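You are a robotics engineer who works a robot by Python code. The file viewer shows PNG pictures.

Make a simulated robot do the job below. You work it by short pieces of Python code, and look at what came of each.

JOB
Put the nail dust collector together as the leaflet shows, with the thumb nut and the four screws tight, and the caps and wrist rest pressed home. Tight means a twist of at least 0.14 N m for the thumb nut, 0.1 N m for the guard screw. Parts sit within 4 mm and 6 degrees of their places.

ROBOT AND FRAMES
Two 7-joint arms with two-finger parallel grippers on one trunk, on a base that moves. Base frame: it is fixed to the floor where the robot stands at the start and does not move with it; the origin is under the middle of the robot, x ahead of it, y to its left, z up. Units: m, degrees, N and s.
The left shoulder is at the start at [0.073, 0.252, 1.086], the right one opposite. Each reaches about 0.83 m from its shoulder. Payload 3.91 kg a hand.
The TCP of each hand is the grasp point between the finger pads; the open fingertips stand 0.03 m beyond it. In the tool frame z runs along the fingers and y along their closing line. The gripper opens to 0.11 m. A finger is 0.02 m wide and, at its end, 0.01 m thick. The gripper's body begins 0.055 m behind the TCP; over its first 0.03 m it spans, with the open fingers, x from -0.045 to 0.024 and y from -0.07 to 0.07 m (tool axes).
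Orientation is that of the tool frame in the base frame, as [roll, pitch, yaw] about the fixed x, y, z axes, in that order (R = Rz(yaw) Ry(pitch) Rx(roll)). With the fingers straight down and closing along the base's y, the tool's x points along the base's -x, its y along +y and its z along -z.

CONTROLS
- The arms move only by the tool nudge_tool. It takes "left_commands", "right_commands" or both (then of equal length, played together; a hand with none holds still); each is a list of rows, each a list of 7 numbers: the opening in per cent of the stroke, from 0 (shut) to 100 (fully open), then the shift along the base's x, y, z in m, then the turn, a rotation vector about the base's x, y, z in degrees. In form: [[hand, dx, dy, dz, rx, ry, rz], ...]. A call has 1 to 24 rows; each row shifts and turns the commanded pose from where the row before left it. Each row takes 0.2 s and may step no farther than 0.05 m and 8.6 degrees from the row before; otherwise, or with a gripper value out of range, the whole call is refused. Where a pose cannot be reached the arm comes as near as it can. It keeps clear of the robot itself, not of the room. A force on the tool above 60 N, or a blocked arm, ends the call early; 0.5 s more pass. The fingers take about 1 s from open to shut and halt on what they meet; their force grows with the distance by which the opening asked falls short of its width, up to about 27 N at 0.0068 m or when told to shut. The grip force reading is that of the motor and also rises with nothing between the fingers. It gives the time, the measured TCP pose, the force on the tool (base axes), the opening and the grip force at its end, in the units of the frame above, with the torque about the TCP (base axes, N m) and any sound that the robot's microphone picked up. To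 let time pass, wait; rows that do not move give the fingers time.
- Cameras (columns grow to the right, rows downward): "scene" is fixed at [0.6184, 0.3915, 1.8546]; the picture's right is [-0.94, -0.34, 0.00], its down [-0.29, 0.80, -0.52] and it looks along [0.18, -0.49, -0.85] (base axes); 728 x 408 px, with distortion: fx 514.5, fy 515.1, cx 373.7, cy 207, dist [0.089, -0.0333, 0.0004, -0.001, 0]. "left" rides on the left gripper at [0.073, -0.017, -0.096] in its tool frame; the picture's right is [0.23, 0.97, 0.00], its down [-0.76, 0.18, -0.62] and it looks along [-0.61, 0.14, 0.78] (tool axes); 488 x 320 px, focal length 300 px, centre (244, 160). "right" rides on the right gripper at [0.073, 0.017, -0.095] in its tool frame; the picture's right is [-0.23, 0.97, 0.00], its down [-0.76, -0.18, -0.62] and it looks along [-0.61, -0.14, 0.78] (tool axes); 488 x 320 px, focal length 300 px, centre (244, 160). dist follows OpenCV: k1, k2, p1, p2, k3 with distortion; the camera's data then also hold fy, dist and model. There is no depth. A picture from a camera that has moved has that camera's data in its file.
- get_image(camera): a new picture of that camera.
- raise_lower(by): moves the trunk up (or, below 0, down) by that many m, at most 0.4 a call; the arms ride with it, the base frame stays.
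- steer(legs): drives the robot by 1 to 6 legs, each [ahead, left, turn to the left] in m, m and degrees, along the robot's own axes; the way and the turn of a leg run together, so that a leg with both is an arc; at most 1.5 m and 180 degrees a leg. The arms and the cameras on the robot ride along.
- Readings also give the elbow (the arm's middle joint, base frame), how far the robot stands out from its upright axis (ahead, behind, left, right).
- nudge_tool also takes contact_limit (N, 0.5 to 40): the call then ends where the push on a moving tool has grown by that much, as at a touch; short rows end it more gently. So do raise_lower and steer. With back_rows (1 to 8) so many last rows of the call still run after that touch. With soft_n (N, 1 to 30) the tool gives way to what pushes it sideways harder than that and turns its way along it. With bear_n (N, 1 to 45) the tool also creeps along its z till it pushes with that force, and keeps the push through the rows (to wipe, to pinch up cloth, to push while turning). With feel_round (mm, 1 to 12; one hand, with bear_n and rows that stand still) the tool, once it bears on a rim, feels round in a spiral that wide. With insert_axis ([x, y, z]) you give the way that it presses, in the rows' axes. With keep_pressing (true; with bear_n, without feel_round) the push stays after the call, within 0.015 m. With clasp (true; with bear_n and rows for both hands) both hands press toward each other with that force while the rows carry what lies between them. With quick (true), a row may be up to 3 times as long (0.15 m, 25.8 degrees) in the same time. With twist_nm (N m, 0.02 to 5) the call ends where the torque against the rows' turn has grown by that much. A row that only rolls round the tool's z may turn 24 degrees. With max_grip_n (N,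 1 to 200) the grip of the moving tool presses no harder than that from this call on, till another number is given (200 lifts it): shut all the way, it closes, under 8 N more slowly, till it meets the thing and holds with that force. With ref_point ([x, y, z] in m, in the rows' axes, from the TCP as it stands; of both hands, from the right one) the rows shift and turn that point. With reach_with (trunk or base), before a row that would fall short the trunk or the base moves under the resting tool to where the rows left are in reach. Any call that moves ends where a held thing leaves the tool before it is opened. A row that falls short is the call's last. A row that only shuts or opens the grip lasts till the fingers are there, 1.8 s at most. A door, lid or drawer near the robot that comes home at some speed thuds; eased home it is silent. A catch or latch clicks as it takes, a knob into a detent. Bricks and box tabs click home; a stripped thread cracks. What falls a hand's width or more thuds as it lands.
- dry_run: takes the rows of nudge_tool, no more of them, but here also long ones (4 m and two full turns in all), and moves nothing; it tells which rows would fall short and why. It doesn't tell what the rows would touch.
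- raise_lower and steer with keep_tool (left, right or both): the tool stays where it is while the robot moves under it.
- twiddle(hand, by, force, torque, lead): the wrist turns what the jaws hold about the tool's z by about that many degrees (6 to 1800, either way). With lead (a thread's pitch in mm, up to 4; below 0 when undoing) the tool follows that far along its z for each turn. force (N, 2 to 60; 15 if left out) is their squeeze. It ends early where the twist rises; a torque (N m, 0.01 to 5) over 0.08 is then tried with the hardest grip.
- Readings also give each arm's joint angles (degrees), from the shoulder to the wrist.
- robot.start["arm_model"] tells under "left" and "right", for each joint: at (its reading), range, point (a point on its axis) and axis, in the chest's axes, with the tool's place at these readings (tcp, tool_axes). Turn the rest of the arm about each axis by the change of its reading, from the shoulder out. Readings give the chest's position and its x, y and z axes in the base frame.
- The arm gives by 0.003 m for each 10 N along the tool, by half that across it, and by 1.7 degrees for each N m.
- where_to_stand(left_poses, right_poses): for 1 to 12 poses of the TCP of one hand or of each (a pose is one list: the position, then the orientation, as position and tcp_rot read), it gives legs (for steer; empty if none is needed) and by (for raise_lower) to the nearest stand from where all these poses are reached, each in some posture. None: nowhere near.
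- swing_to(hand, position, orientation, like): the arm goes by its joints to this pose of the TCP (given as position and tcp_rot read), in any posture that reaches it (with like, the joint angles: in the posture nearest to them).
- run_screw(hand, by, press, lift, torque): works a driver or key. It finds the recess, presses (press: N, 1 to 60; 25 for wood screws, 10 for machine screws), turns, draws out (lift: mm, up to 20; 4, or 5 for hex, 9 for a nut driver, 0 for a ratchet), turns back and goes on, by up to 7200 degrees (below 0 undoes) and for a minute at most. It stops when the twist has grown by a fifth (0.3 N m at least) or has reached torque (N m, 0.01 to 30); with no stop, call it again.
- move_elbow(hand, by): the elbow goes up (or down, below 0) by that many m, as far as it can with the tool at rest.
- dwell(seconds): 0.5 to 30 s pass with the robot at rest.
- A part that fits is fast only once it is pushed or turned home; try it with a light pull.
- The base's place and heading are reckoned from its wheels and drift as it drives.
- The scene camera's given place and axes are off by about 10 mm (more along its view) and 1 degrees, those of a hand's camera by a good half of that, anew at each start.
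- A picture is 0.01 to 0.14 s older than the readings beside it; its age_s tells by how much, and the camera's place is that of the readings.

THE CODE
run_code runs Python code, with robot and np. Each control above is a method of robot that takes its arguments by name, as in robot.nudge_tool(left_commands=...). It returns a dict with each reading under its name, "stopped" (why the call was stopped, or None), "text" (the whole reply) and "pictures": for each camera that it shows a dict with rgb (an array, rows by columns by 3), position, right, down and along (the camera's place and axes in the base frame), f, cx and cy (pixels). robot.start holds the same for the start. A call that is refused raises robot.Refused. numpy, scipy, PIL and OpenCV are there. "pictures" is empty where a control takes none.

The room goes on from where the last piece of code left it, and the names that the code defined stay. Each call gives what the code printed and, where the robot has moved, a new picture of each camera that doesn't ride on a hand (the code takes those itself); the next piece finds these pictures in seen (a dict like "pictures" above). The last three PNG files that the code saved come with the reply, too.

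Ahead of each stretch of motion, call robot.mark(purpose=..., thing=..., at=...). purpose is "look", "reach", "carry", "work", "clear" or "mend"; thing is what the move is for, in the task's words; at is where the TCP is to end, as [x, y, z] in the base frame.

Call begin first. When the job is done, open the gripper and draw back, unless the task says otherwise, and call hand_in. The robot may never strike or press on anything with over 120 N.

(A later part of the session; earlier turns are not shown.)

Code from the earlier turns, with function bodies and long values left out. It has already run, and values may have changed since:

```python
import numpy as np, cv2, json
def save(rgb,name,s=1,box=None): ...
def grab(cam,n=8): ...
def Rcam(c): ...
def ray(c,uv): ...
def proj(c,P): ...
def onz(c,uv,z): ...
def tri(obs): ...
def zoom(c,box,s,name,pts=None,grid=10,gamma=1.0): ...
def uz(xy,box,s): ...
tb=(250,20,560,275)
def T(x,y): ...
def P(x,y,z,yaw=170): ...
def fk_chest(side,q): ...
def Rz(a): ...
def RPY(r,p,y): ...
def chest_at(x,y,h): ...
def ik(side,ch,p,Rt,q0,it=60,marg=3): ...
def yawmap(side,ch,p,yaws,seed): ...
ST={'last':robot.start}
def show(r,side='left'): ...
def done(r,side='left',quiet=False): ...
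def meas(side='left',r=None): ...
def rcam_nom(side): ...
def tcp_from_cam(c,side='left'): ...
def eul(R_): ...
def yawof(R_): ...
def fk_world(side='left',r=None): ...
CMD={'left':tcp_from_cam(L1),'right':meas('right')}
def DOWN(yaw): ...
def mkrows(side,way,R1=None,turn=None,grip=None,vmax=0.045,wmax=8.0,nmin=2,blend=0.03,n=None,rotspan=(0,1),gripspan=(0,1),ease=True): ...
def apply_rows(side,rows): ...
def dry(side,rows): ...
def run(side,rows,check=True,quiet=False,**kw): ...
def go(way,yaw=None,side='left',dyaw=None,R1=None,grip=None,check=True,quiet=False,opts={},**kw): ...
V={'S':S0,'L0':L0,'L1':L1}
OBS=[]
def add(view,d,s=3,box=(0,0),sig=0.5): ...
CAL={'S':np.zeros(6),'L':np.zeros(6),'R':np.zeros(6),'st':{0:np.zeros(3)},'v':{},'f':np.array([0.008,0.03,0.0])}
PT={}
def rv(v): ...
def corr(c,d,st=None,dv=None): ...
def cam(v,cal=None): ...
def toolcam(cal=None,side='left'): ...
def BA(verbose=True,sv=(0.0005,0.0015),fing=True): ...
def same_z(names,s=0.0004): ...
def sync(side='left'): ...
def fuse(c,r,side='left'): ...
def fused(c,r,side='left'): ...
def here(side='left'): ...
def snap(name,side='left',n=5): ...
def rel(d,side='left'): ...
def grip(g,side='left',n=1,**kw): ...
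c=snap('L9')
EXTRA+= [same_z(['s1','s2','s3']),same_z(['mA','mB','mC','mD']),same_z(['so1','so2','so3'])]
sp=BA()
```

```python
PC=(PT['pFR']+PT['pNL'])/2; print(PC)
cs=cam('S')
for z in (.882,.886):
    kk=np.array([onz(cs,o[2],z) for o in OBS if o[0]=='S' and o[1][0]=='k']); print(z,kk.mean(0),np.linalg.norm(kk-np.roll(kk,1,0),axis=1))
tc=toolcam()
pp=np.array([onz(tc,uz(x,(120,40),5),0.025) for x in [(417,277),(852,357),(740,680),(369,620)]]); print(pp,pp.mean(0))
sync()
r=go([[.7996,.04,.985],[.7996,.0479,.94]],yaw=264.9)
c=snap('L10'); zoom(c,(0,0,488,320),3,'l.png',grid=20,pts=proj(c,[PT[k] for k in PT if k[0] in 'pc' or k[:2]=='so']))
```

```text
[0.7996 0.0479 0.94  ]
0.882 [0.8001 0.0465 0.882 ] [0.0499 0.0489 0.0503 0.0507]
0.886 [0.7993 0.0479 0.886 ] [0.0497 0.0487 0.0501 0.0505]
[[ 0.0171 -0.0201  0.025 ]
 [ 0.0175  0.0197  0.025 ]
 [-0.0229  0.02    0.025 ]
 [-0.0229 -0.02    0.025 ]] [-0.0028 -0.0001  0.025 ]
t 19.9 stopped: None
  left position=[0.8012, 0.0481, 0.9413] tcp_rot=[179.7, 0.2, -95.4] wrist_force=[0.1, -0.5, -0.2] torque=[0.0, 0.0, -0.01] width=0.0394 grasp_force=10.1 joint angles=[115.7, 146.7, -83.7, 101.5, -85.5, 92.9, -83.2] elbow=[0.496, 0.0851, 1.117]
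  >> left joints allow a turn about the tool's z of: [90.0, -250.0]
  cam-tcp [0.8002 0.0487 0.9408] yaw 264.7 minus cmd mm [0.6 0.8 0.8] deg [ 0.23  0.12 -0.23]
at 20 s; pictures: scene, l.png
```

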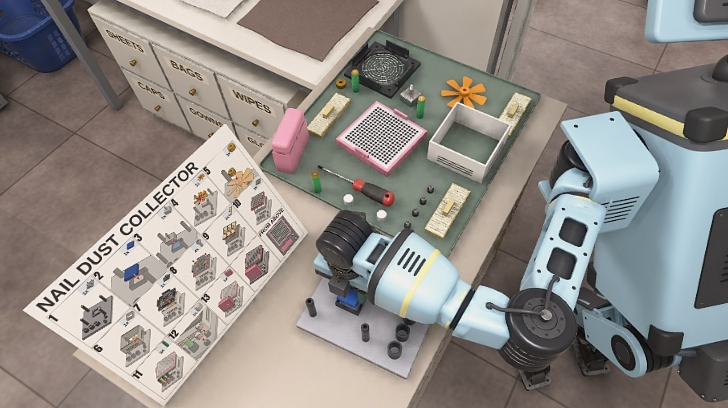

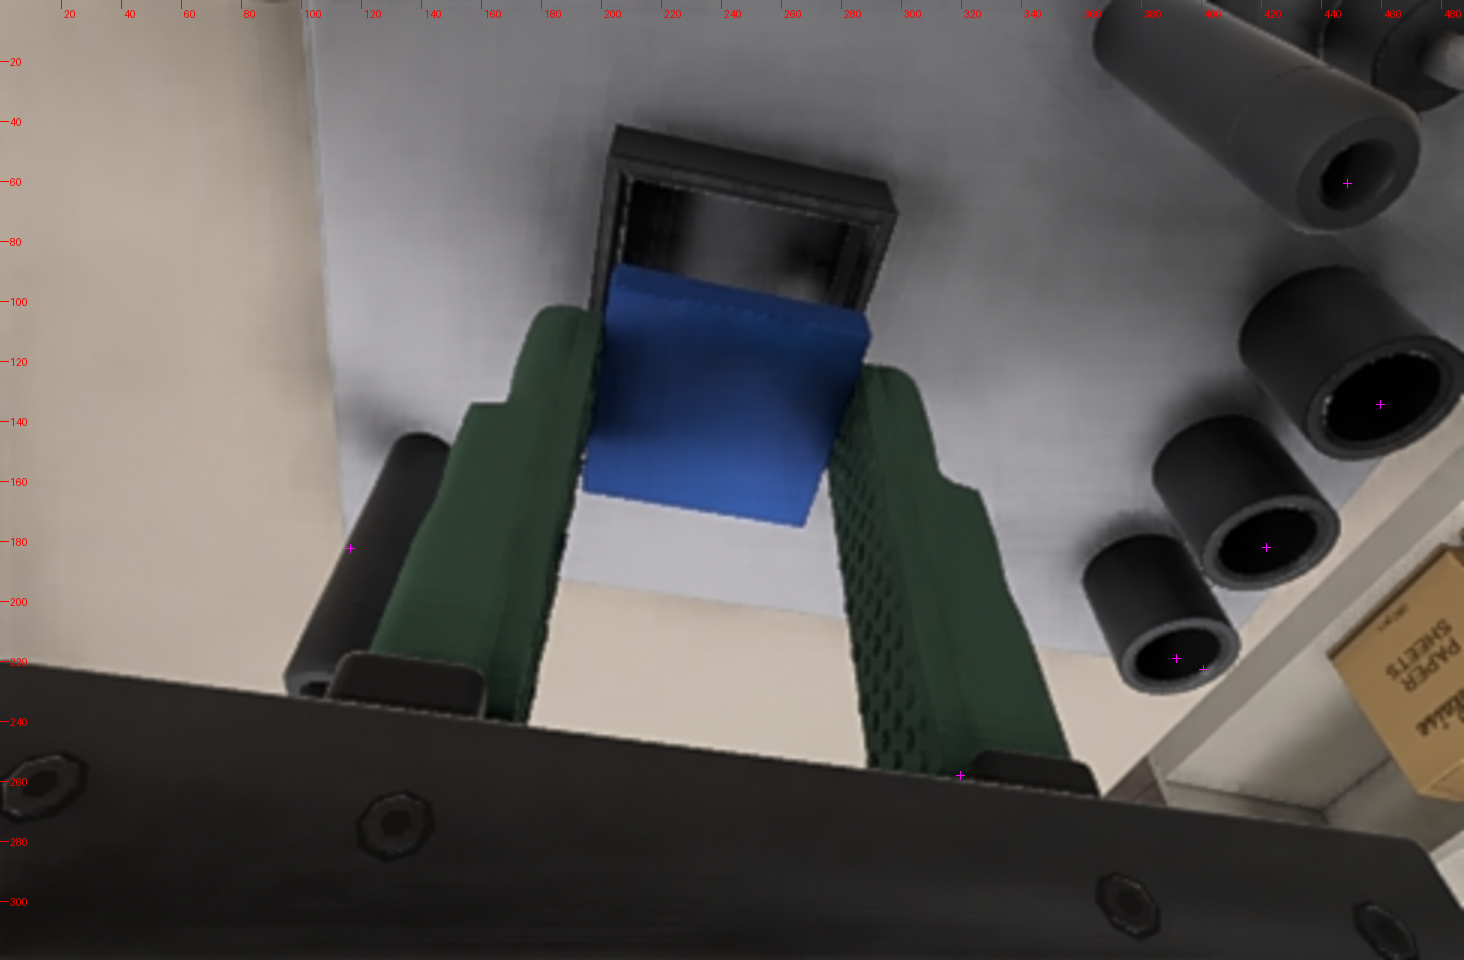

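```python
add('L10',{'pNR':(1358,174),'so1':(1385,399),'so2':(1270,543),'so3':(1179,655),'kFR':(608,152),'kNR':(898,212)})
add('L9',{'kFL':(605,508),'kNL':(766,531)})
add('L0',{'kNR':(362,675),'kNL':(555,720),'kFR':(338,805),'kFL':(520,843)},7,(110,90),0.8)
EXTRA+=[same_z(['kFR','kNR','kFL','kNL'])]
sp=BA()
for k in PT:
    if k[0] in 'kc' or k[:2] in('so','pN','pF','pi'): print(k,PT[k],np.round(sp[k]*1e3,1))
print(np.mean([PT[k] for k in ['kFR','kNR','kFL','kNL']],0),(PT['pFR']+PT['pNL'])/2,CAL['v']['L10'])
zoom(V['L10'],(180,30,320,190),8,'l.png',grid=10,gamma=.6)
```

```text
cost 51.3 n 205
S [-1.9 -0.6  5.5] [ 0.15 -0.44 -0.07] +- [4.4 3.9 3.4] [0.18 0.23 0.16]
L [ 3.3 -5.8 -3. ] [-0.24 -0.35  0.74] +- [0.4 0.7 1.4] [0.1  0.11 0.09]
f [0.0094 0.0299 0.0014] st {0: array([0.0013, 0.001 , 0.0046])}
S [('padFL', [-0.3, -1.6])]
fing [-0.5  0.1 -0.1 -1.1 -0.1 -0.7  0.4  0.  -0.7 -0.2  0.5 -0.2  1.   0.   4.5  1.2 -2.9 -0.8 -2.7 -0.2  1.2 -0.2  0.3  1.2 -0.5  0.7]
pNR [ 0.7374 -0.0054  0.9407] [0.6 0.8 1.6]
pNL [0.7479 0.1091 0.9405] [0.8 1.2 1.7]
cNR [ 0.6353 -0.0295  0.8727] [0.8 0.8 1.7]
cNL [0.6511 0.151  0.8726] [1.2 1.2 1.8]
cFL [0.884  0.1307 0.8727] [1.2 1.5 1.8]
pFR [ 0.8512 -0.0156  0.9407] [0.6 1.1 1.7]
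cap2 [ 0.811  -0.1573  0.8817] [0.8 1.4 1.9]
cFR [ 0.8682 -0.0495  0.8726] [0.6 1.  1.8]
pin1 [ 0.6569 -0.0062  0.9002] [0.8 0.9 1.7]
pin2 [ 0.6984 -0.01    0.9003] [0.7 0.9 1.8]
so1 [0.681  0.0431 0.9022] [0.8 0.9 1.7]
so2 [0.6842 0.079  0.9023] [0.8 1.  1.7]
so3 [0.6876 0.1146 0.9022] [0.8 1.2 1.7]
kFR [0.822  0.0203 0.8889] [0.5 1.  1.9]
kNR [0.7729 0.0246 0.8889] [0.5 1.  1.8]
kNL [0.7764 0.0741 0.889 ] [0.7 1.2 1.8]
kFL [0.8259 0.0698 0.8891] [0.7 1.3 1.8]
[0.7993 0.0472 0.889 ] [0.7995 0.0468 0.9406] [ 0.0001  0.0003 -0.0001  0.0005  0.0001 -0.    ]
at 20 s; pictures: l.png
```

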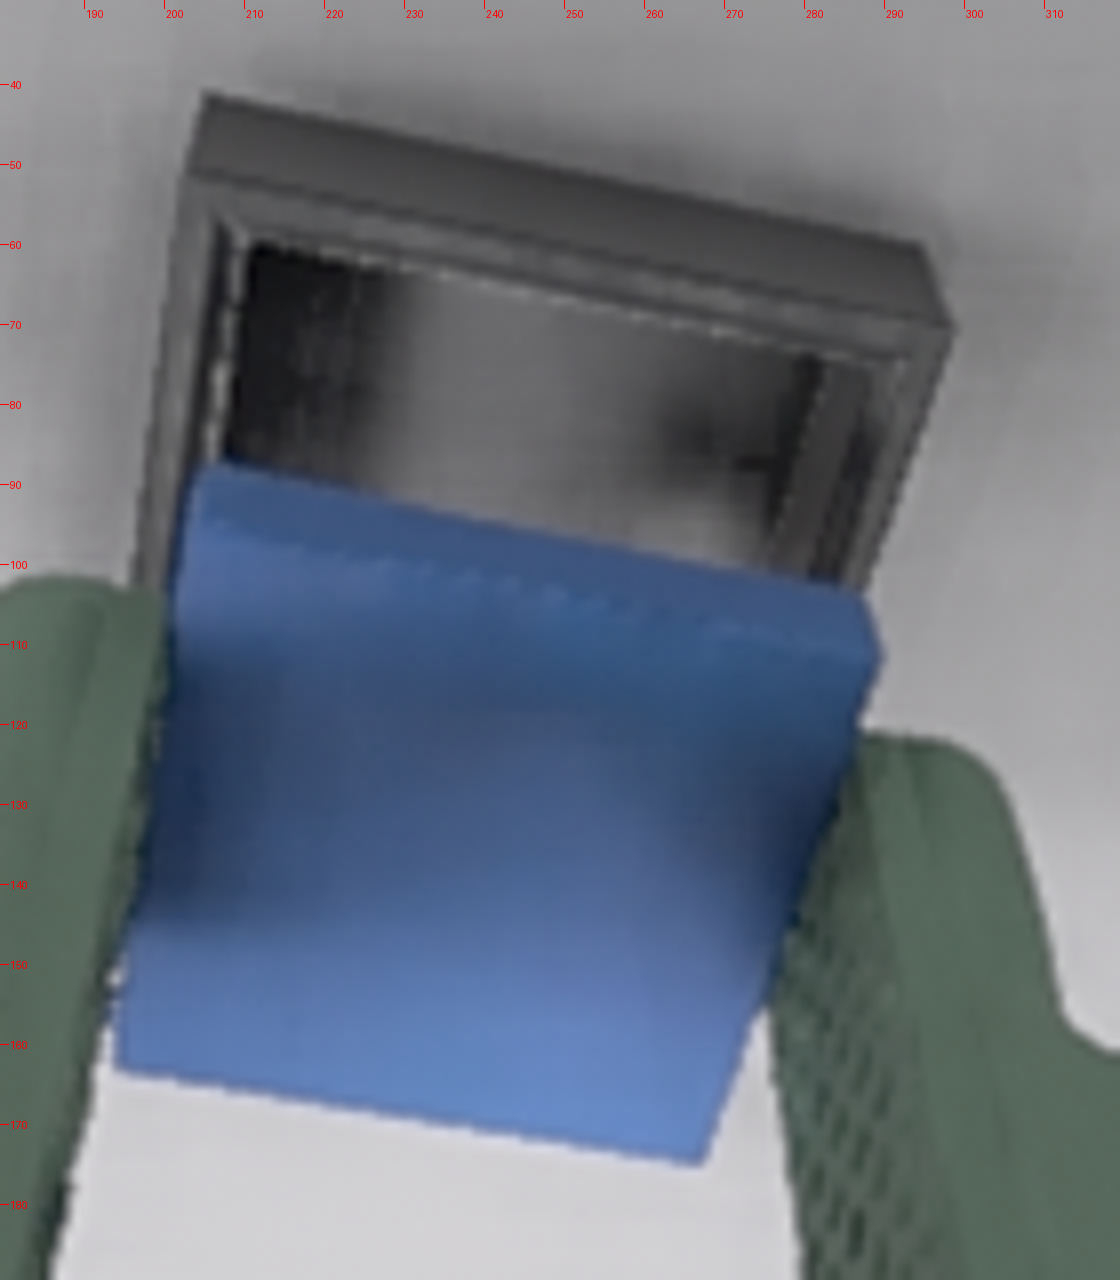

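```python
PC=np.array([.7994,.0470]); PY=-5.15
CMD['left']=(here()[0],CMD['left'][1])
r=go([[.7992,.0444,.928],[.7992,.0444,.9165]],yaw=265.0,vmax=.004,blend=.004,opts=dict(contact_limit=2.5))
c=snap('L11'); zoom(c,(170,50,320,200),7,'l.png',grid=10,gamma=.6)
```

```text
t 22.2 stopped: stopped in row 9 (left hand): the force on the tool changed by as much as was asked; the commanded pose now lies on the row's line, as far along as the tool got
  left position=[0.8011, 0.0423, 0.9194] tcp_rot=[179.8, 0.3, -94.8] wrist_force=[0.0, -0.6, -0.2] torque=[0.01, -0.05, -0.01] width=0.0394 grasp_force=10.3 joint angles=[117.4, 146.6, -86.7, 102.7, -87.2, 91.0, -81.6] elbow=[0.4946, 0.0848, 1.1034]
  >> left joints allow a turn about the tool's z of: [90.0, -250.0] | stopped in row 9 (left hand): the force on the tool changed by as much as was asked; the commanded pose now lies on the row's line, as far along as the tool got
  cam-tcp [0.8004 0.0432 0.919 ] yaw 265.2 minus cmd mm [ 1.2 -1.2  2.5] deg [0.29 0.12 0.23]
at 22 s; pictures: scene, l.png
```

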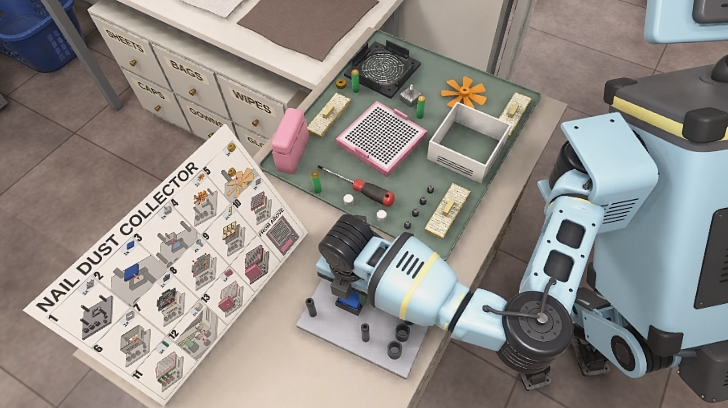

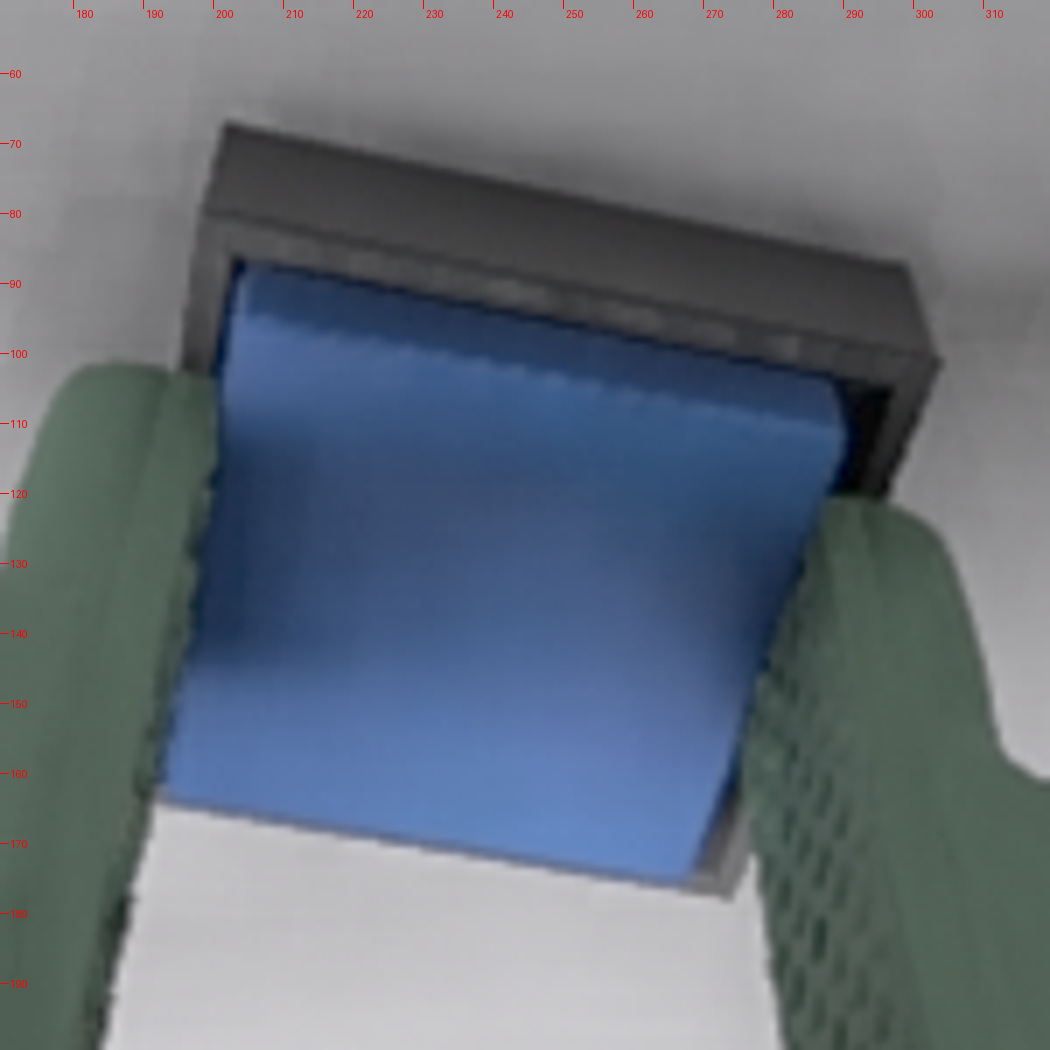

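```python
r=run('left',[[0,-.0011,.0012,0,0,0,0],[0,0,0,0,0,0,0],[44,0,0,0,0,0,0]],check=False)
c=snap('L12'); zoom(c,(170,50,320,200),7,'l.png',grid=10,gamma=.6)
```

```text
t 23.1 stopped: None
  left position=[0.7996, 0.0452, 0.918] tcp_rot=[-180.0, 0.1, -94.8] wrist_force=[-0.3, 0.0, -0.1] torque=[0.0, 0.0, 0.0] width=0.0486 grasp_force=0.1 joint angles=[120.5, 146.7, -86.2, 102.8, -89.1, 93.6, -81.8] elbow=[0.4932, 0.0866, 1.0897]
  >> left joints allow a turn about the tool's z of: [90.0, -250.0]
  cam-tcp [0.7996 0.0446 0.9184] yaw 265.2 minus cmd mm [ 0.3  0.2 -0.7] deg [-0.24 -0.12 -0.03]
at 23 s; pictures: scene, l.png
```

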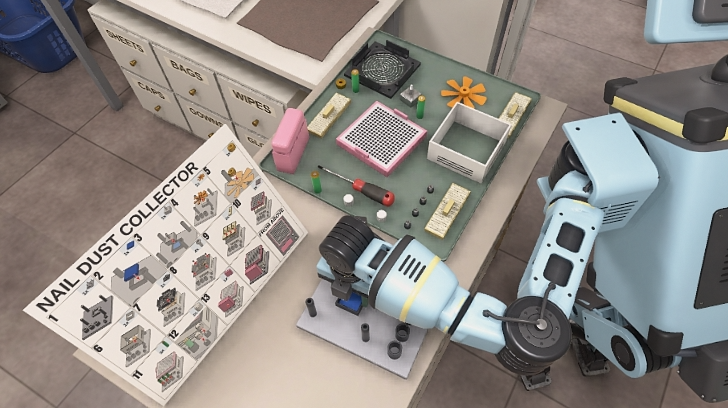

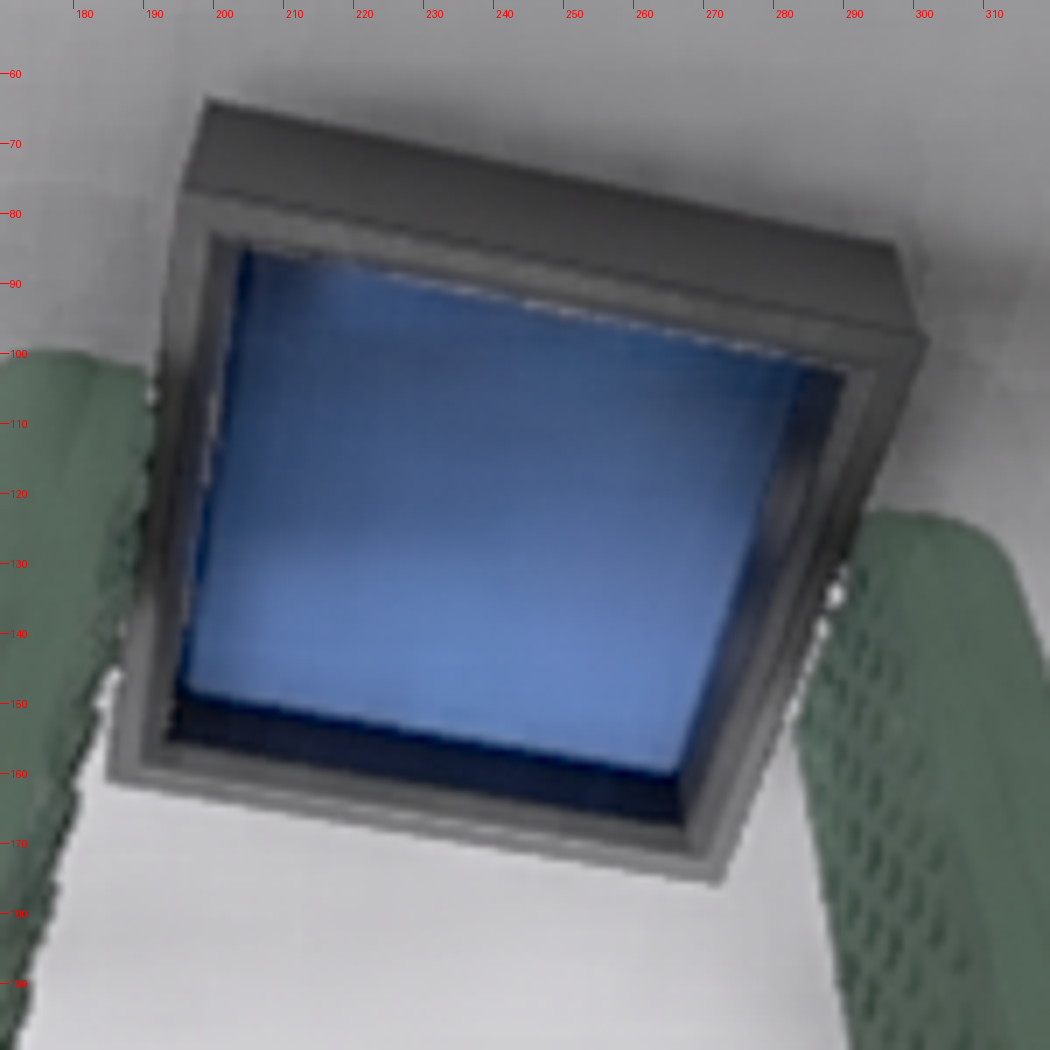

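```python
add('L12',{'kFR':(180,188),'kNR':(931,340),'kNL':(722,886),'kFL':(106,780)},7,(170,50))
c=cam('L12'); ux=Rz(PY)[:,0]; uy=Rz(PY)[:,1]
def pl(P_): d=np.array(P_)[:2]-PC; return np.array([d@ux[:2],d@uy[:2],P_[2]])
def wp(a,b,z): return np.r_[PC+a*ux[:2]+b*uy[:2],z]
for z in (.877,.879,.881): print(z,pl(onz(c,uz((185,690),(170,50),7),z)),pl(onz(c,uz((675,775),(170,50),7),z)))
robot.mark(purpose='reach',thing='motor',at=[0.860,-0.5135,0.908])
r=go([[.7996,.0446,1.0],[.86,-.25,1.0],[.8601,-.5135,1.0],[.8601,-.5135,.965]],yaw=335.7,grip=50,blend=.05,rotspan=(.08,.9))
c=snap('L13'); zoom(c,(0,0,488,320),3,'l.png',grid=20,pts=proj(c,[PT[k] for k in ['mA','mB','mC','mD','mT','bat2','fan','hFR','hFL','grNR']]))
```

```text
0.877 [0.0206 0.0229 0.877 ] [-0.0205  0.0229  0.877 ]
0.879 [0.0206 0.0214 0.879 ] [-0.02    0.0214  0.879 ]
0.881 [0.0205 0.0199 0.881 ] [-0.0195  0.0199  0.881 ]
t 27.1 stopped: None
  left position=[0.8599, -0.5123, 0.9642] tcp_rot=[179.8, 0.1, -24.4] wrist_force=[-0.2, -0.2, 0.1] torque=[-0.01, 0.0, -0.01] width=0.0553 grasp_force=0.1 joint angles=[108.1, 65.4, -60.8, 93.7, -94.2, 107.6, 58.9] elbow=[0.7955, -0.2244, 1.0665]
  >> left joints allow a turn about the tool's z of: [230.0, -110.0]
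  cam-tcp [ 0.8597 -0.5131  0.9642] yaw 335.7 minus cmd mm [-0.4  0.4 -0.8] deg [-0.16  0.12 -0.04]
at 27 s; pictures: scene, l.png
```

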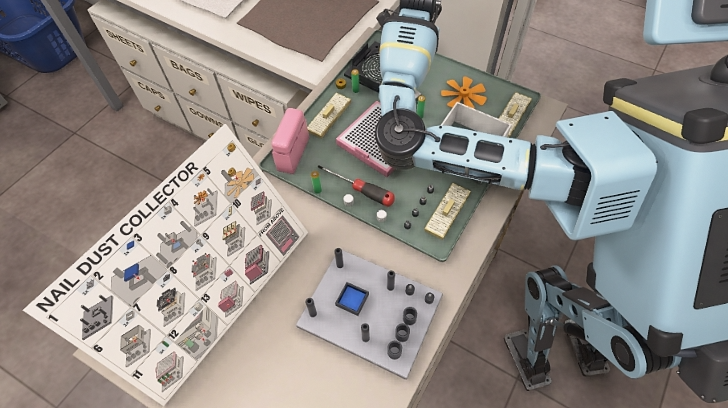

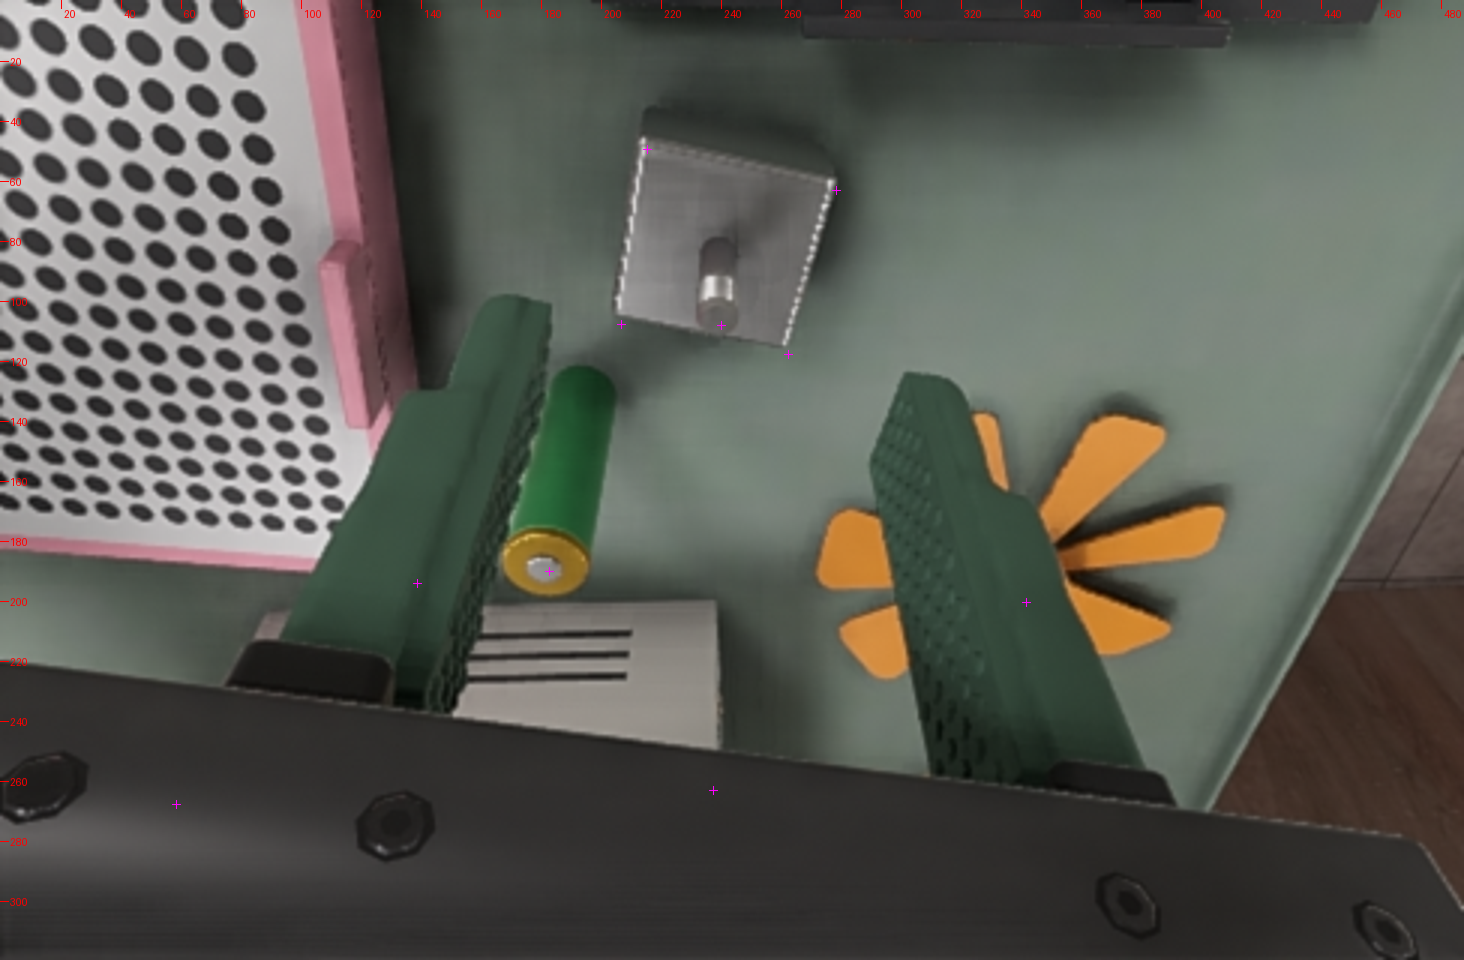

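```python
add('L13',{'mD':(641,141),'mA':(835,182),'mB':(786,346),'mC':(616,314),'mT':(717,316),'bat2':(544,569)})
sp=BA()
for k in PT:
    if k[0] in 'm' or k in('fan','bat2','kFR','kNL','nut'): print(k,PT[k],np.round(sp[k]*1e3,1))
mc=np.mean([PT[k] for k in ['mA','mB','mC','mD']],0); print(mc, CAL['v']['L13'])
def ang(a,b): d=PT[b]-PT[a]; return round(float(np.degrees(np.arctan2(d[1],d[0]))),2),round(float(np.linalg.norm(d)),4)
print(ang('mB','mA'),ang('mC','mD'),ang('mA','mD'),ang('mB','mC'))
```

```text
cost 57.6 n 225
S [-1.5  0.2  6.2] [ 0.15 -0.48 -0.11] +- [4.4 3.8 3.3] [0.18 0.22 0.14]
L [ 3.1 -5.8 -1.9] [-0.23 -0.31  0.7 ] +- [0.3 0.7 1. ] [0.09 0.09 0.08]
f [0.0093 0.0298 0.0011] st {0: array([0.0008, 0.0009, 0.0042])}
fing [-0.7 -0.  -0.3 -1.3  0.1 -0.6  0.6  0.1 -0.7 -0.3  0.5 -0.2  1.   0.   4.8  1.2 -3.1 -0.8 -2.9 -0.2  1.  -0.2  0.1  1.1 -0.2  0.7]
fan [ 0.7376 -0.5749  0.881 ] [0.5 0.5 1.6]
bat2 [ 0.8213 -0.4684  0.9283] [0.4 0.4 1.2]
nut [ 1.0477 -0.4989  0.875 ] [1.3 0.7 1.7]
mT [ 0.8611 -0.5128  0.9127] [0.4 0.4 1.2]
mA [ 0.8704 -0.5382  0.8853] [0.4 0.4 1.2]
mB [ 0.8359 -0.5225  0.885 ] [0.4 0.4 1.2]
mC [ 0.8513 -0.488   0.8848] [0.4 0.5 1.3]
mD [ 0.886  -0.5036  0.885 ] [0.4 0.4 1.2]
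kFR [0.822  0.0209 0.8878] [0.4 0.7 1.5]
kNL [0.7769 0.0745 0.8878] [0.5 0.9 1.5]
[ 0.8609 -0.5131  0.885 ] [-0.0002 -0.0001 -0.0002 -0.0001  0.0003  0.0001]
(-24.49, 0.0379) (-24.15, 0.038) (65.78, 0.0379) (65.93, 0.0377)
at 27 s; pictures: none, as the robot has not moved
```

```python
sync()
r=go([.8609,-.5131,.906],yaw=335.75,grip=44,vmax=.025)
r=grip(0,max_grip_n=20)
c=snap('L14'); zoom(c,(140,50,340,230),6,'l.png',grid=10,gamma=.8,pts=proj(c,[PT[k] for k in ['mA','mB','mC','mD','mT']]))
```

```text
t 28.6 stopped: None
  left position=[0.8601, -0.5126, 0.9068] tcp_rot=[-179.8, -0.1, -24.4] wrist_force=[0.1, 0.5, -0.9] torque=[0.01, 0.01, -0.02] width=0.0496 grasp_force=0.0 joint angles=[101.5, 66.7, -62.5, 95.2, -97.0, 100.2, 58.7] elbow=[0.7927, -0.2185, 1.0456]
  >> left joints allow a turn about the tool's z of: [230.0, -110.0]
  cam-tcp [ 0.8602 -0.5125  0.9068] yaw 335.7 minus cmd mm [-0.7  0.6  0.8] deg [ 0.07 -0.18 -0.09]
t 29.7 stopped: None
  left position=[0.8601, -0.5125, 0.9068] tcp_rot=[-179.8, -0.1, -24.4] wrist_force=[-0.4, -0.2, -0.4] torque=[0.03, -0.01, 0.01] width=0.0395 grasp_force=16.3 joint angles=[101.5, 66.7, -62.5, 95.1, -97.0, 100.2, 58.7] elbow=[0.7927, -0.2185, 1.0456]
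  >> left joints allow a turn about the tool's z of: [230.0, -110.0]
  cam-tcp [ 0.8602 -0.5124  0.9068] yaw 335.7 minus cmd mm [-0.7  0.7  0.8] deg [ 0.08 -0.19 -0.07]
at 30 s; pictures: scene, l.png
```

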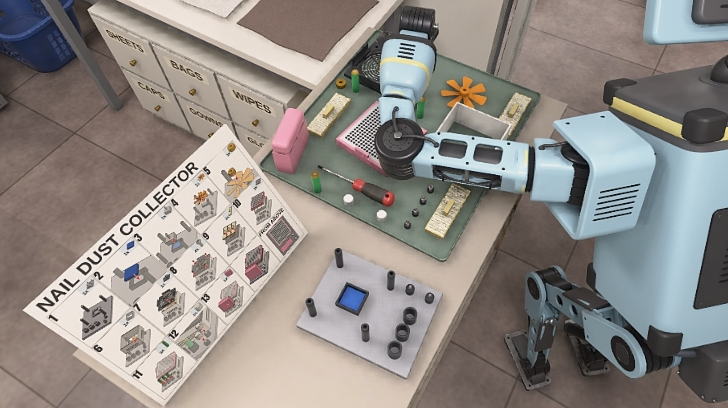

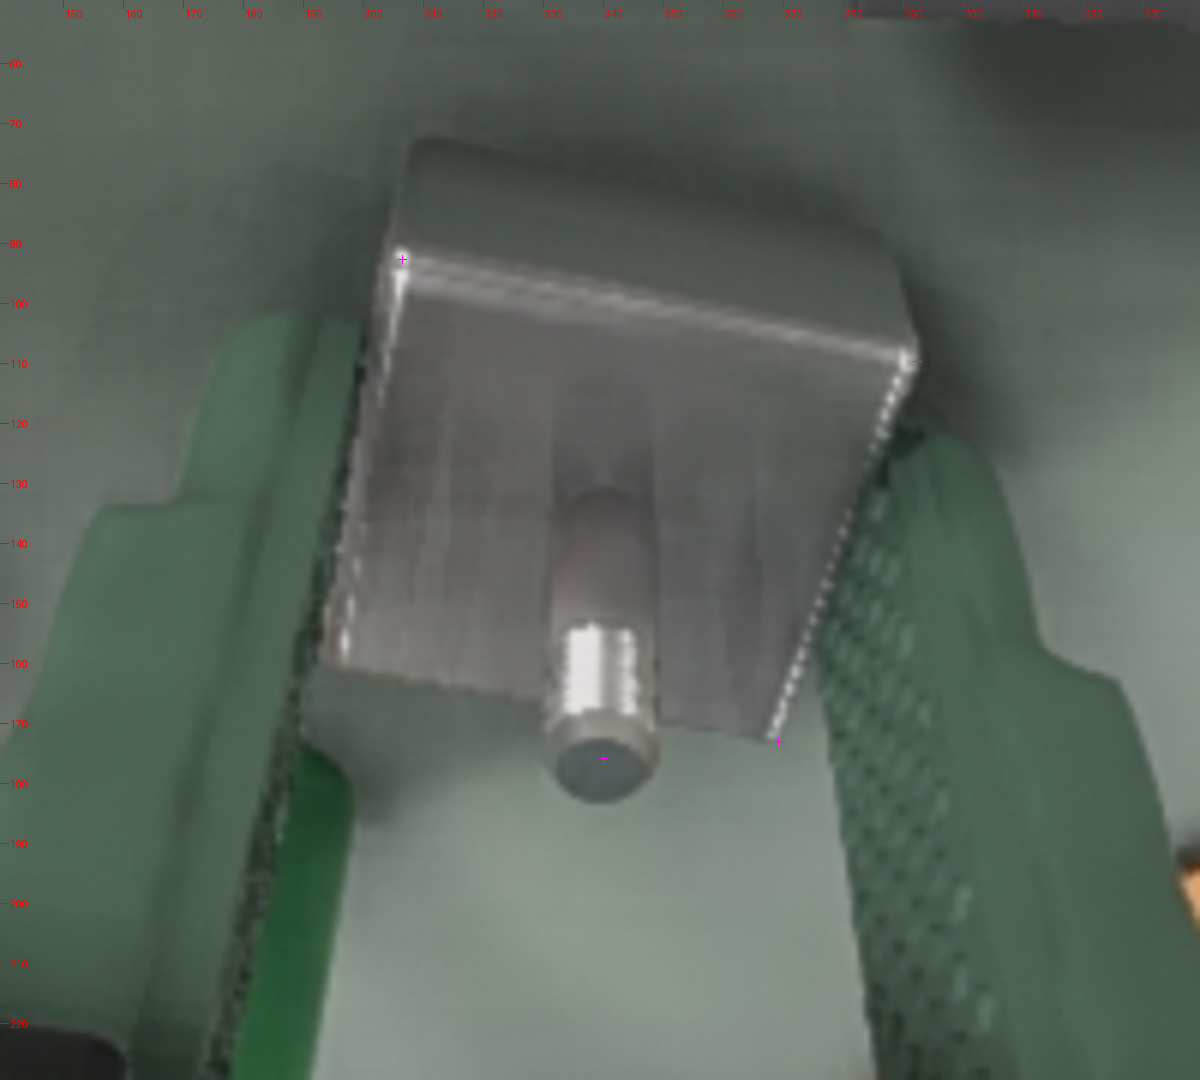

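```python
PC=np.mean([PT[k] for k in ['kFR','kNR','kFL','kNL']],0)[:2]; print(PC,ang('kNR','kFR'),ang('pNR','pFR'),ang('cNR','cFR'))
robot.mark(purpose='carry',thing='motor',at=[0.7995,0.0475,0.921])
sync()
t=wp(-.0007,0,.94)
r=go([[.8602,-.5124,1.005],[.86,-.25,1.005],[t[0],t[1],1.005],t],yaw=354.85,blend=.045,rotspan=(.1,.85))
c=snap('L15'); zoom(c,(0,0,488,320),3,'l.png',grid=20,gamma=.8,pts=proj(c,[PT[k] for k in PT if k[0] in 'kc' or k[:2] in('so','pN','pF','pi')]))
```

```text
[0.7995 0.0476] (-4.86, 0.0494) (-5.13, 0.1143) (-4.87, 0.2336)
t 33.8 stopped: None
  left position=[0.7997, 0.0466, 0.9401] tcp_rot=[-179.8, 0.0, -5.4] wrist_force=[0.7, 0.2, -1.4] torque=[-0.02, -0.04, 0.0] width=0.0397 grasp_force=16.3 joint angles=[117.3, 146.7, -83.3, 102.2, -86.4, 94.2, 7.2] elbow=[0.4941, 0.0851, 1.1063]
  >> left joints allow a turn about the tool's z of: [180.0, -160.0]
  cam-tcp [0.8    0.0462 0.9401] yaw 354.5 minus cmd mm [ 1.2 -1.4  0.1] deg [ 0.2   0.02 -0.33]
at 34 s; pictures: scene, l.png
```

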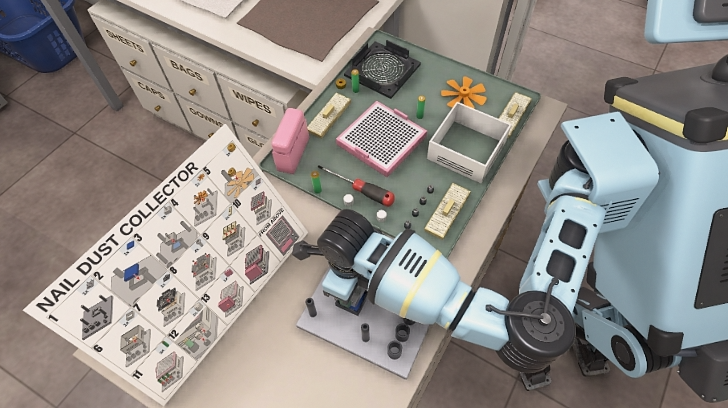

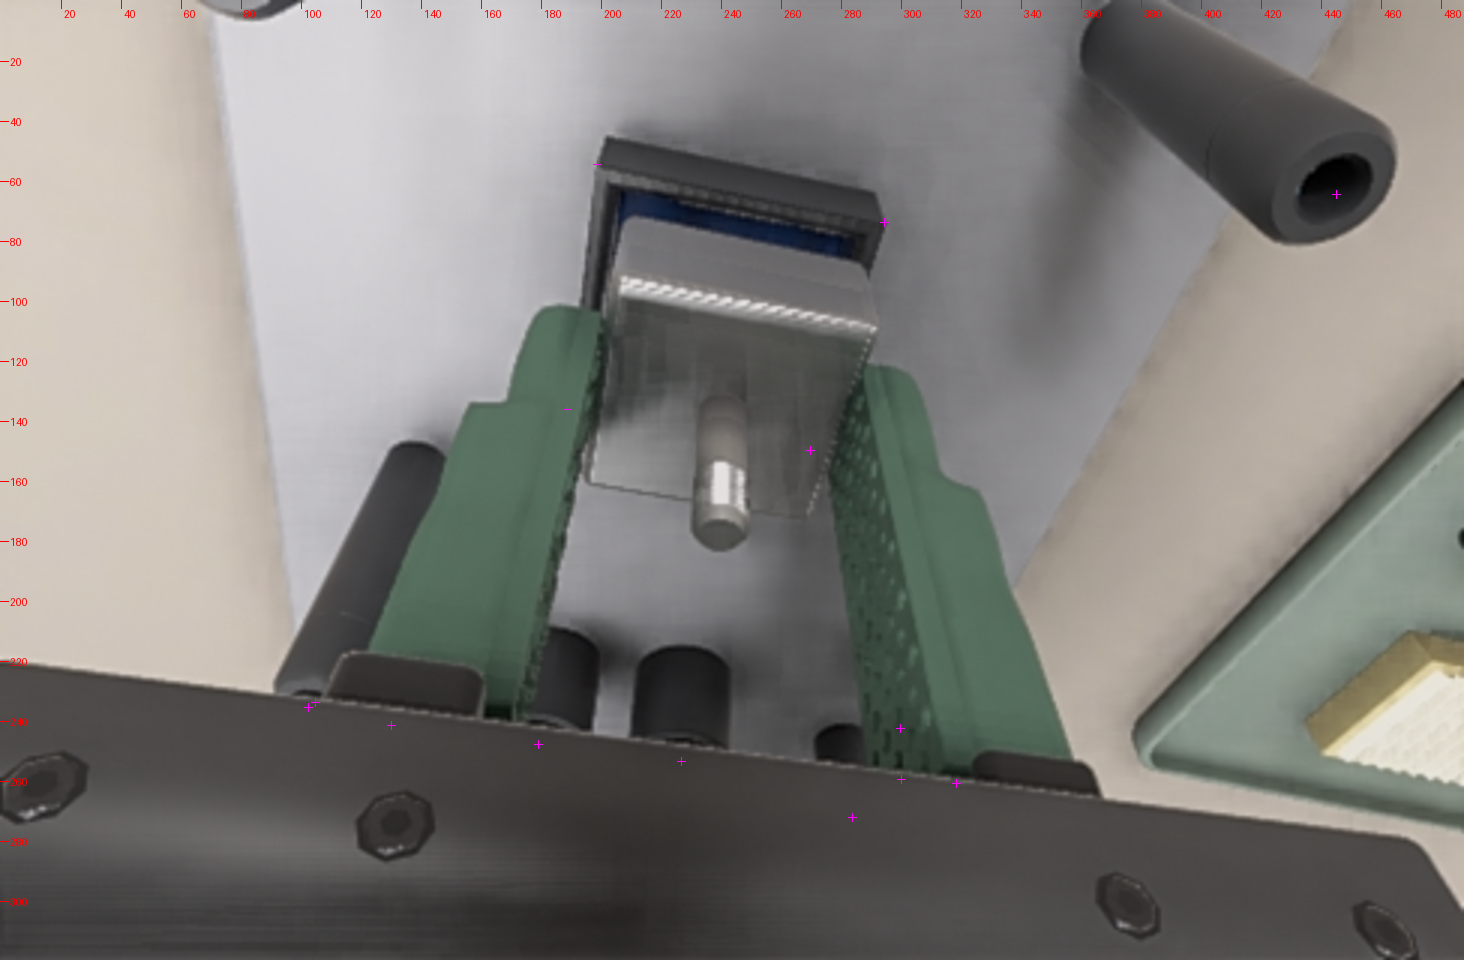

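```python
add('L15',{'kFL':(597,163),'kFR':(885,221),'pFR':(1335,188)})
PY=-5.0
CMD['left']=here()
r=go([wp(-.0007,0,.933),wp(-.0007,0,.917)],yaw=355.0,vmax=.004,blend=.003,opts=dict(contact_limit=5))
c=snap('L16'); zoom(c,(140,30,340,230),6,'l.png',grid=10,gamma=.7,pts=proj(c,[PT[k] for k in PT if k[0] in 'k']))
```

```text
t 35.8 stopped: stopped in row 8 (left hand): the force on the tool changed by as much as was asked; the commanded pose now lies on the row's line, as far along as the tool got
  left position=[0.799, 0.0477, 0.9256] tcp_rot=[179.8, -0.2, -5.0] wrist_force=[0.5, 0.4, -0.6] torque=[0.07, -0.02, 0.02] width=0.0397 grasp_force=16.2 joint angles=[124.7, 146.7, -84.2, 102.2, -91.3, 98.2, 7.2] elbow=[0.4978, 0.0842, 1.0713]
  >> left joints allow a turn about the tool's z of: [180.0, -160.0] | stopped in row 8 (left hand): the force on the tool changed by as much as was asked; the commanded pose now lies on the row's line, as far along as the tool got
  cam-tcp [0.799  0.0475 0.9245] yaw 355.0 minus cmd mm [ 0.2 -0.2  7.5] deg [-0.22 -0.17  0.02]
at 36 s; pictures: scene, l.png
```

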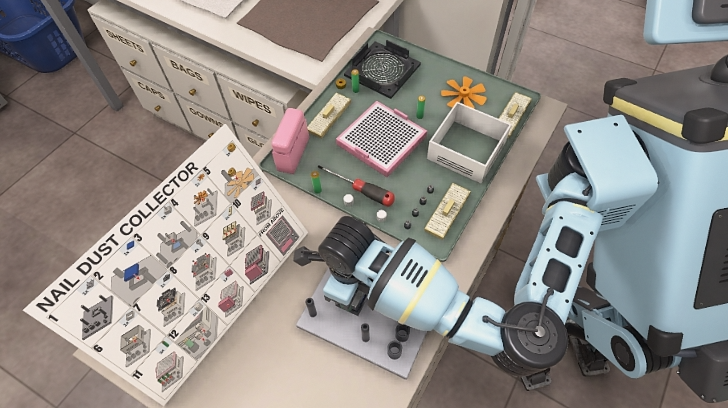

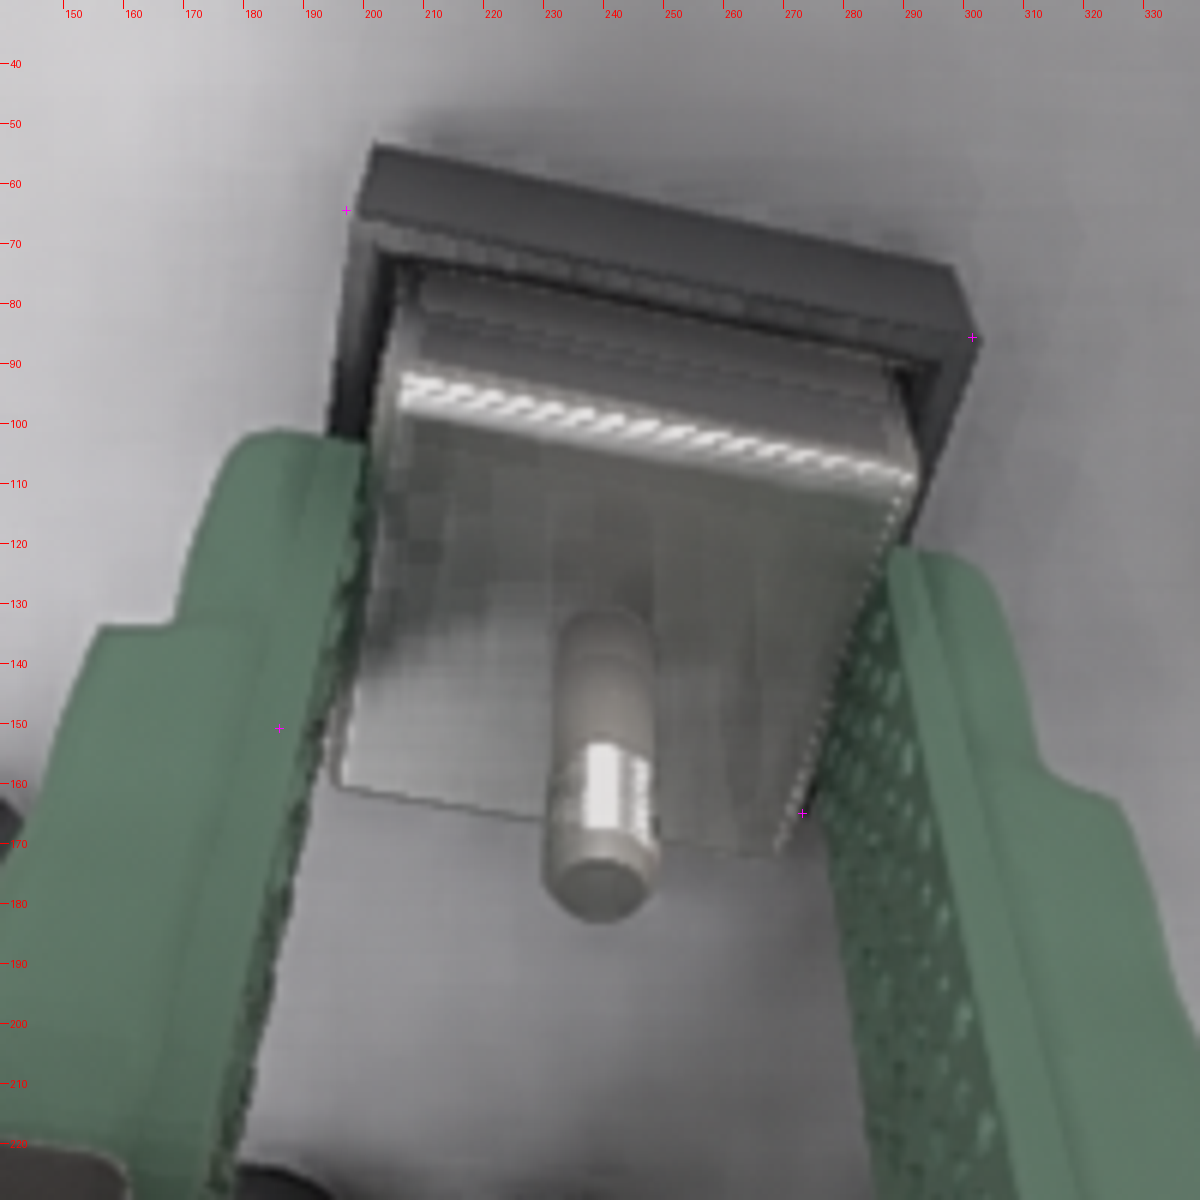

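```python
robot.mark(purpose='work',thing='motor',at=[0.799,0.0475,0.921])
r=run('left',[[0,0,0,0,0,0,0]]*4,check=False,bear_n=8)
c=snap('L17'); zoom(c,(140,30,340,230),6,'l.png',grid=10,gamma=.7,pts=proj(c,[PT[k] for k in PT if k[0] in 'k']))
```

```text
t 36.9 stopped: None
  left position=[0.7989, 0.0476, 0.9254] tcp_rot=[179.8, -0.2, -5.0] wrist_force=[-0.2, 0.1, 4.9] torque=[0.06, 0.0, 0.0] width=0.0397 grasp_force=15.5 joint angles=[124.6, 146.7, -84.3, 102.2, -91.4, 98.1, 7.3] elbow=[0.4958, 0.086, 1.0721]
  >> left joints allow a turn about the tool's z of: [180.0, -160.0]
  cam-tcp [0.7988 0.0475 0.9243] yaw 355.0 minus cmd mm [-0.1  0.  -0.2] deg [ 0.06 -0.01  0.02]
at 37 s; pictures: scene, l.png
```

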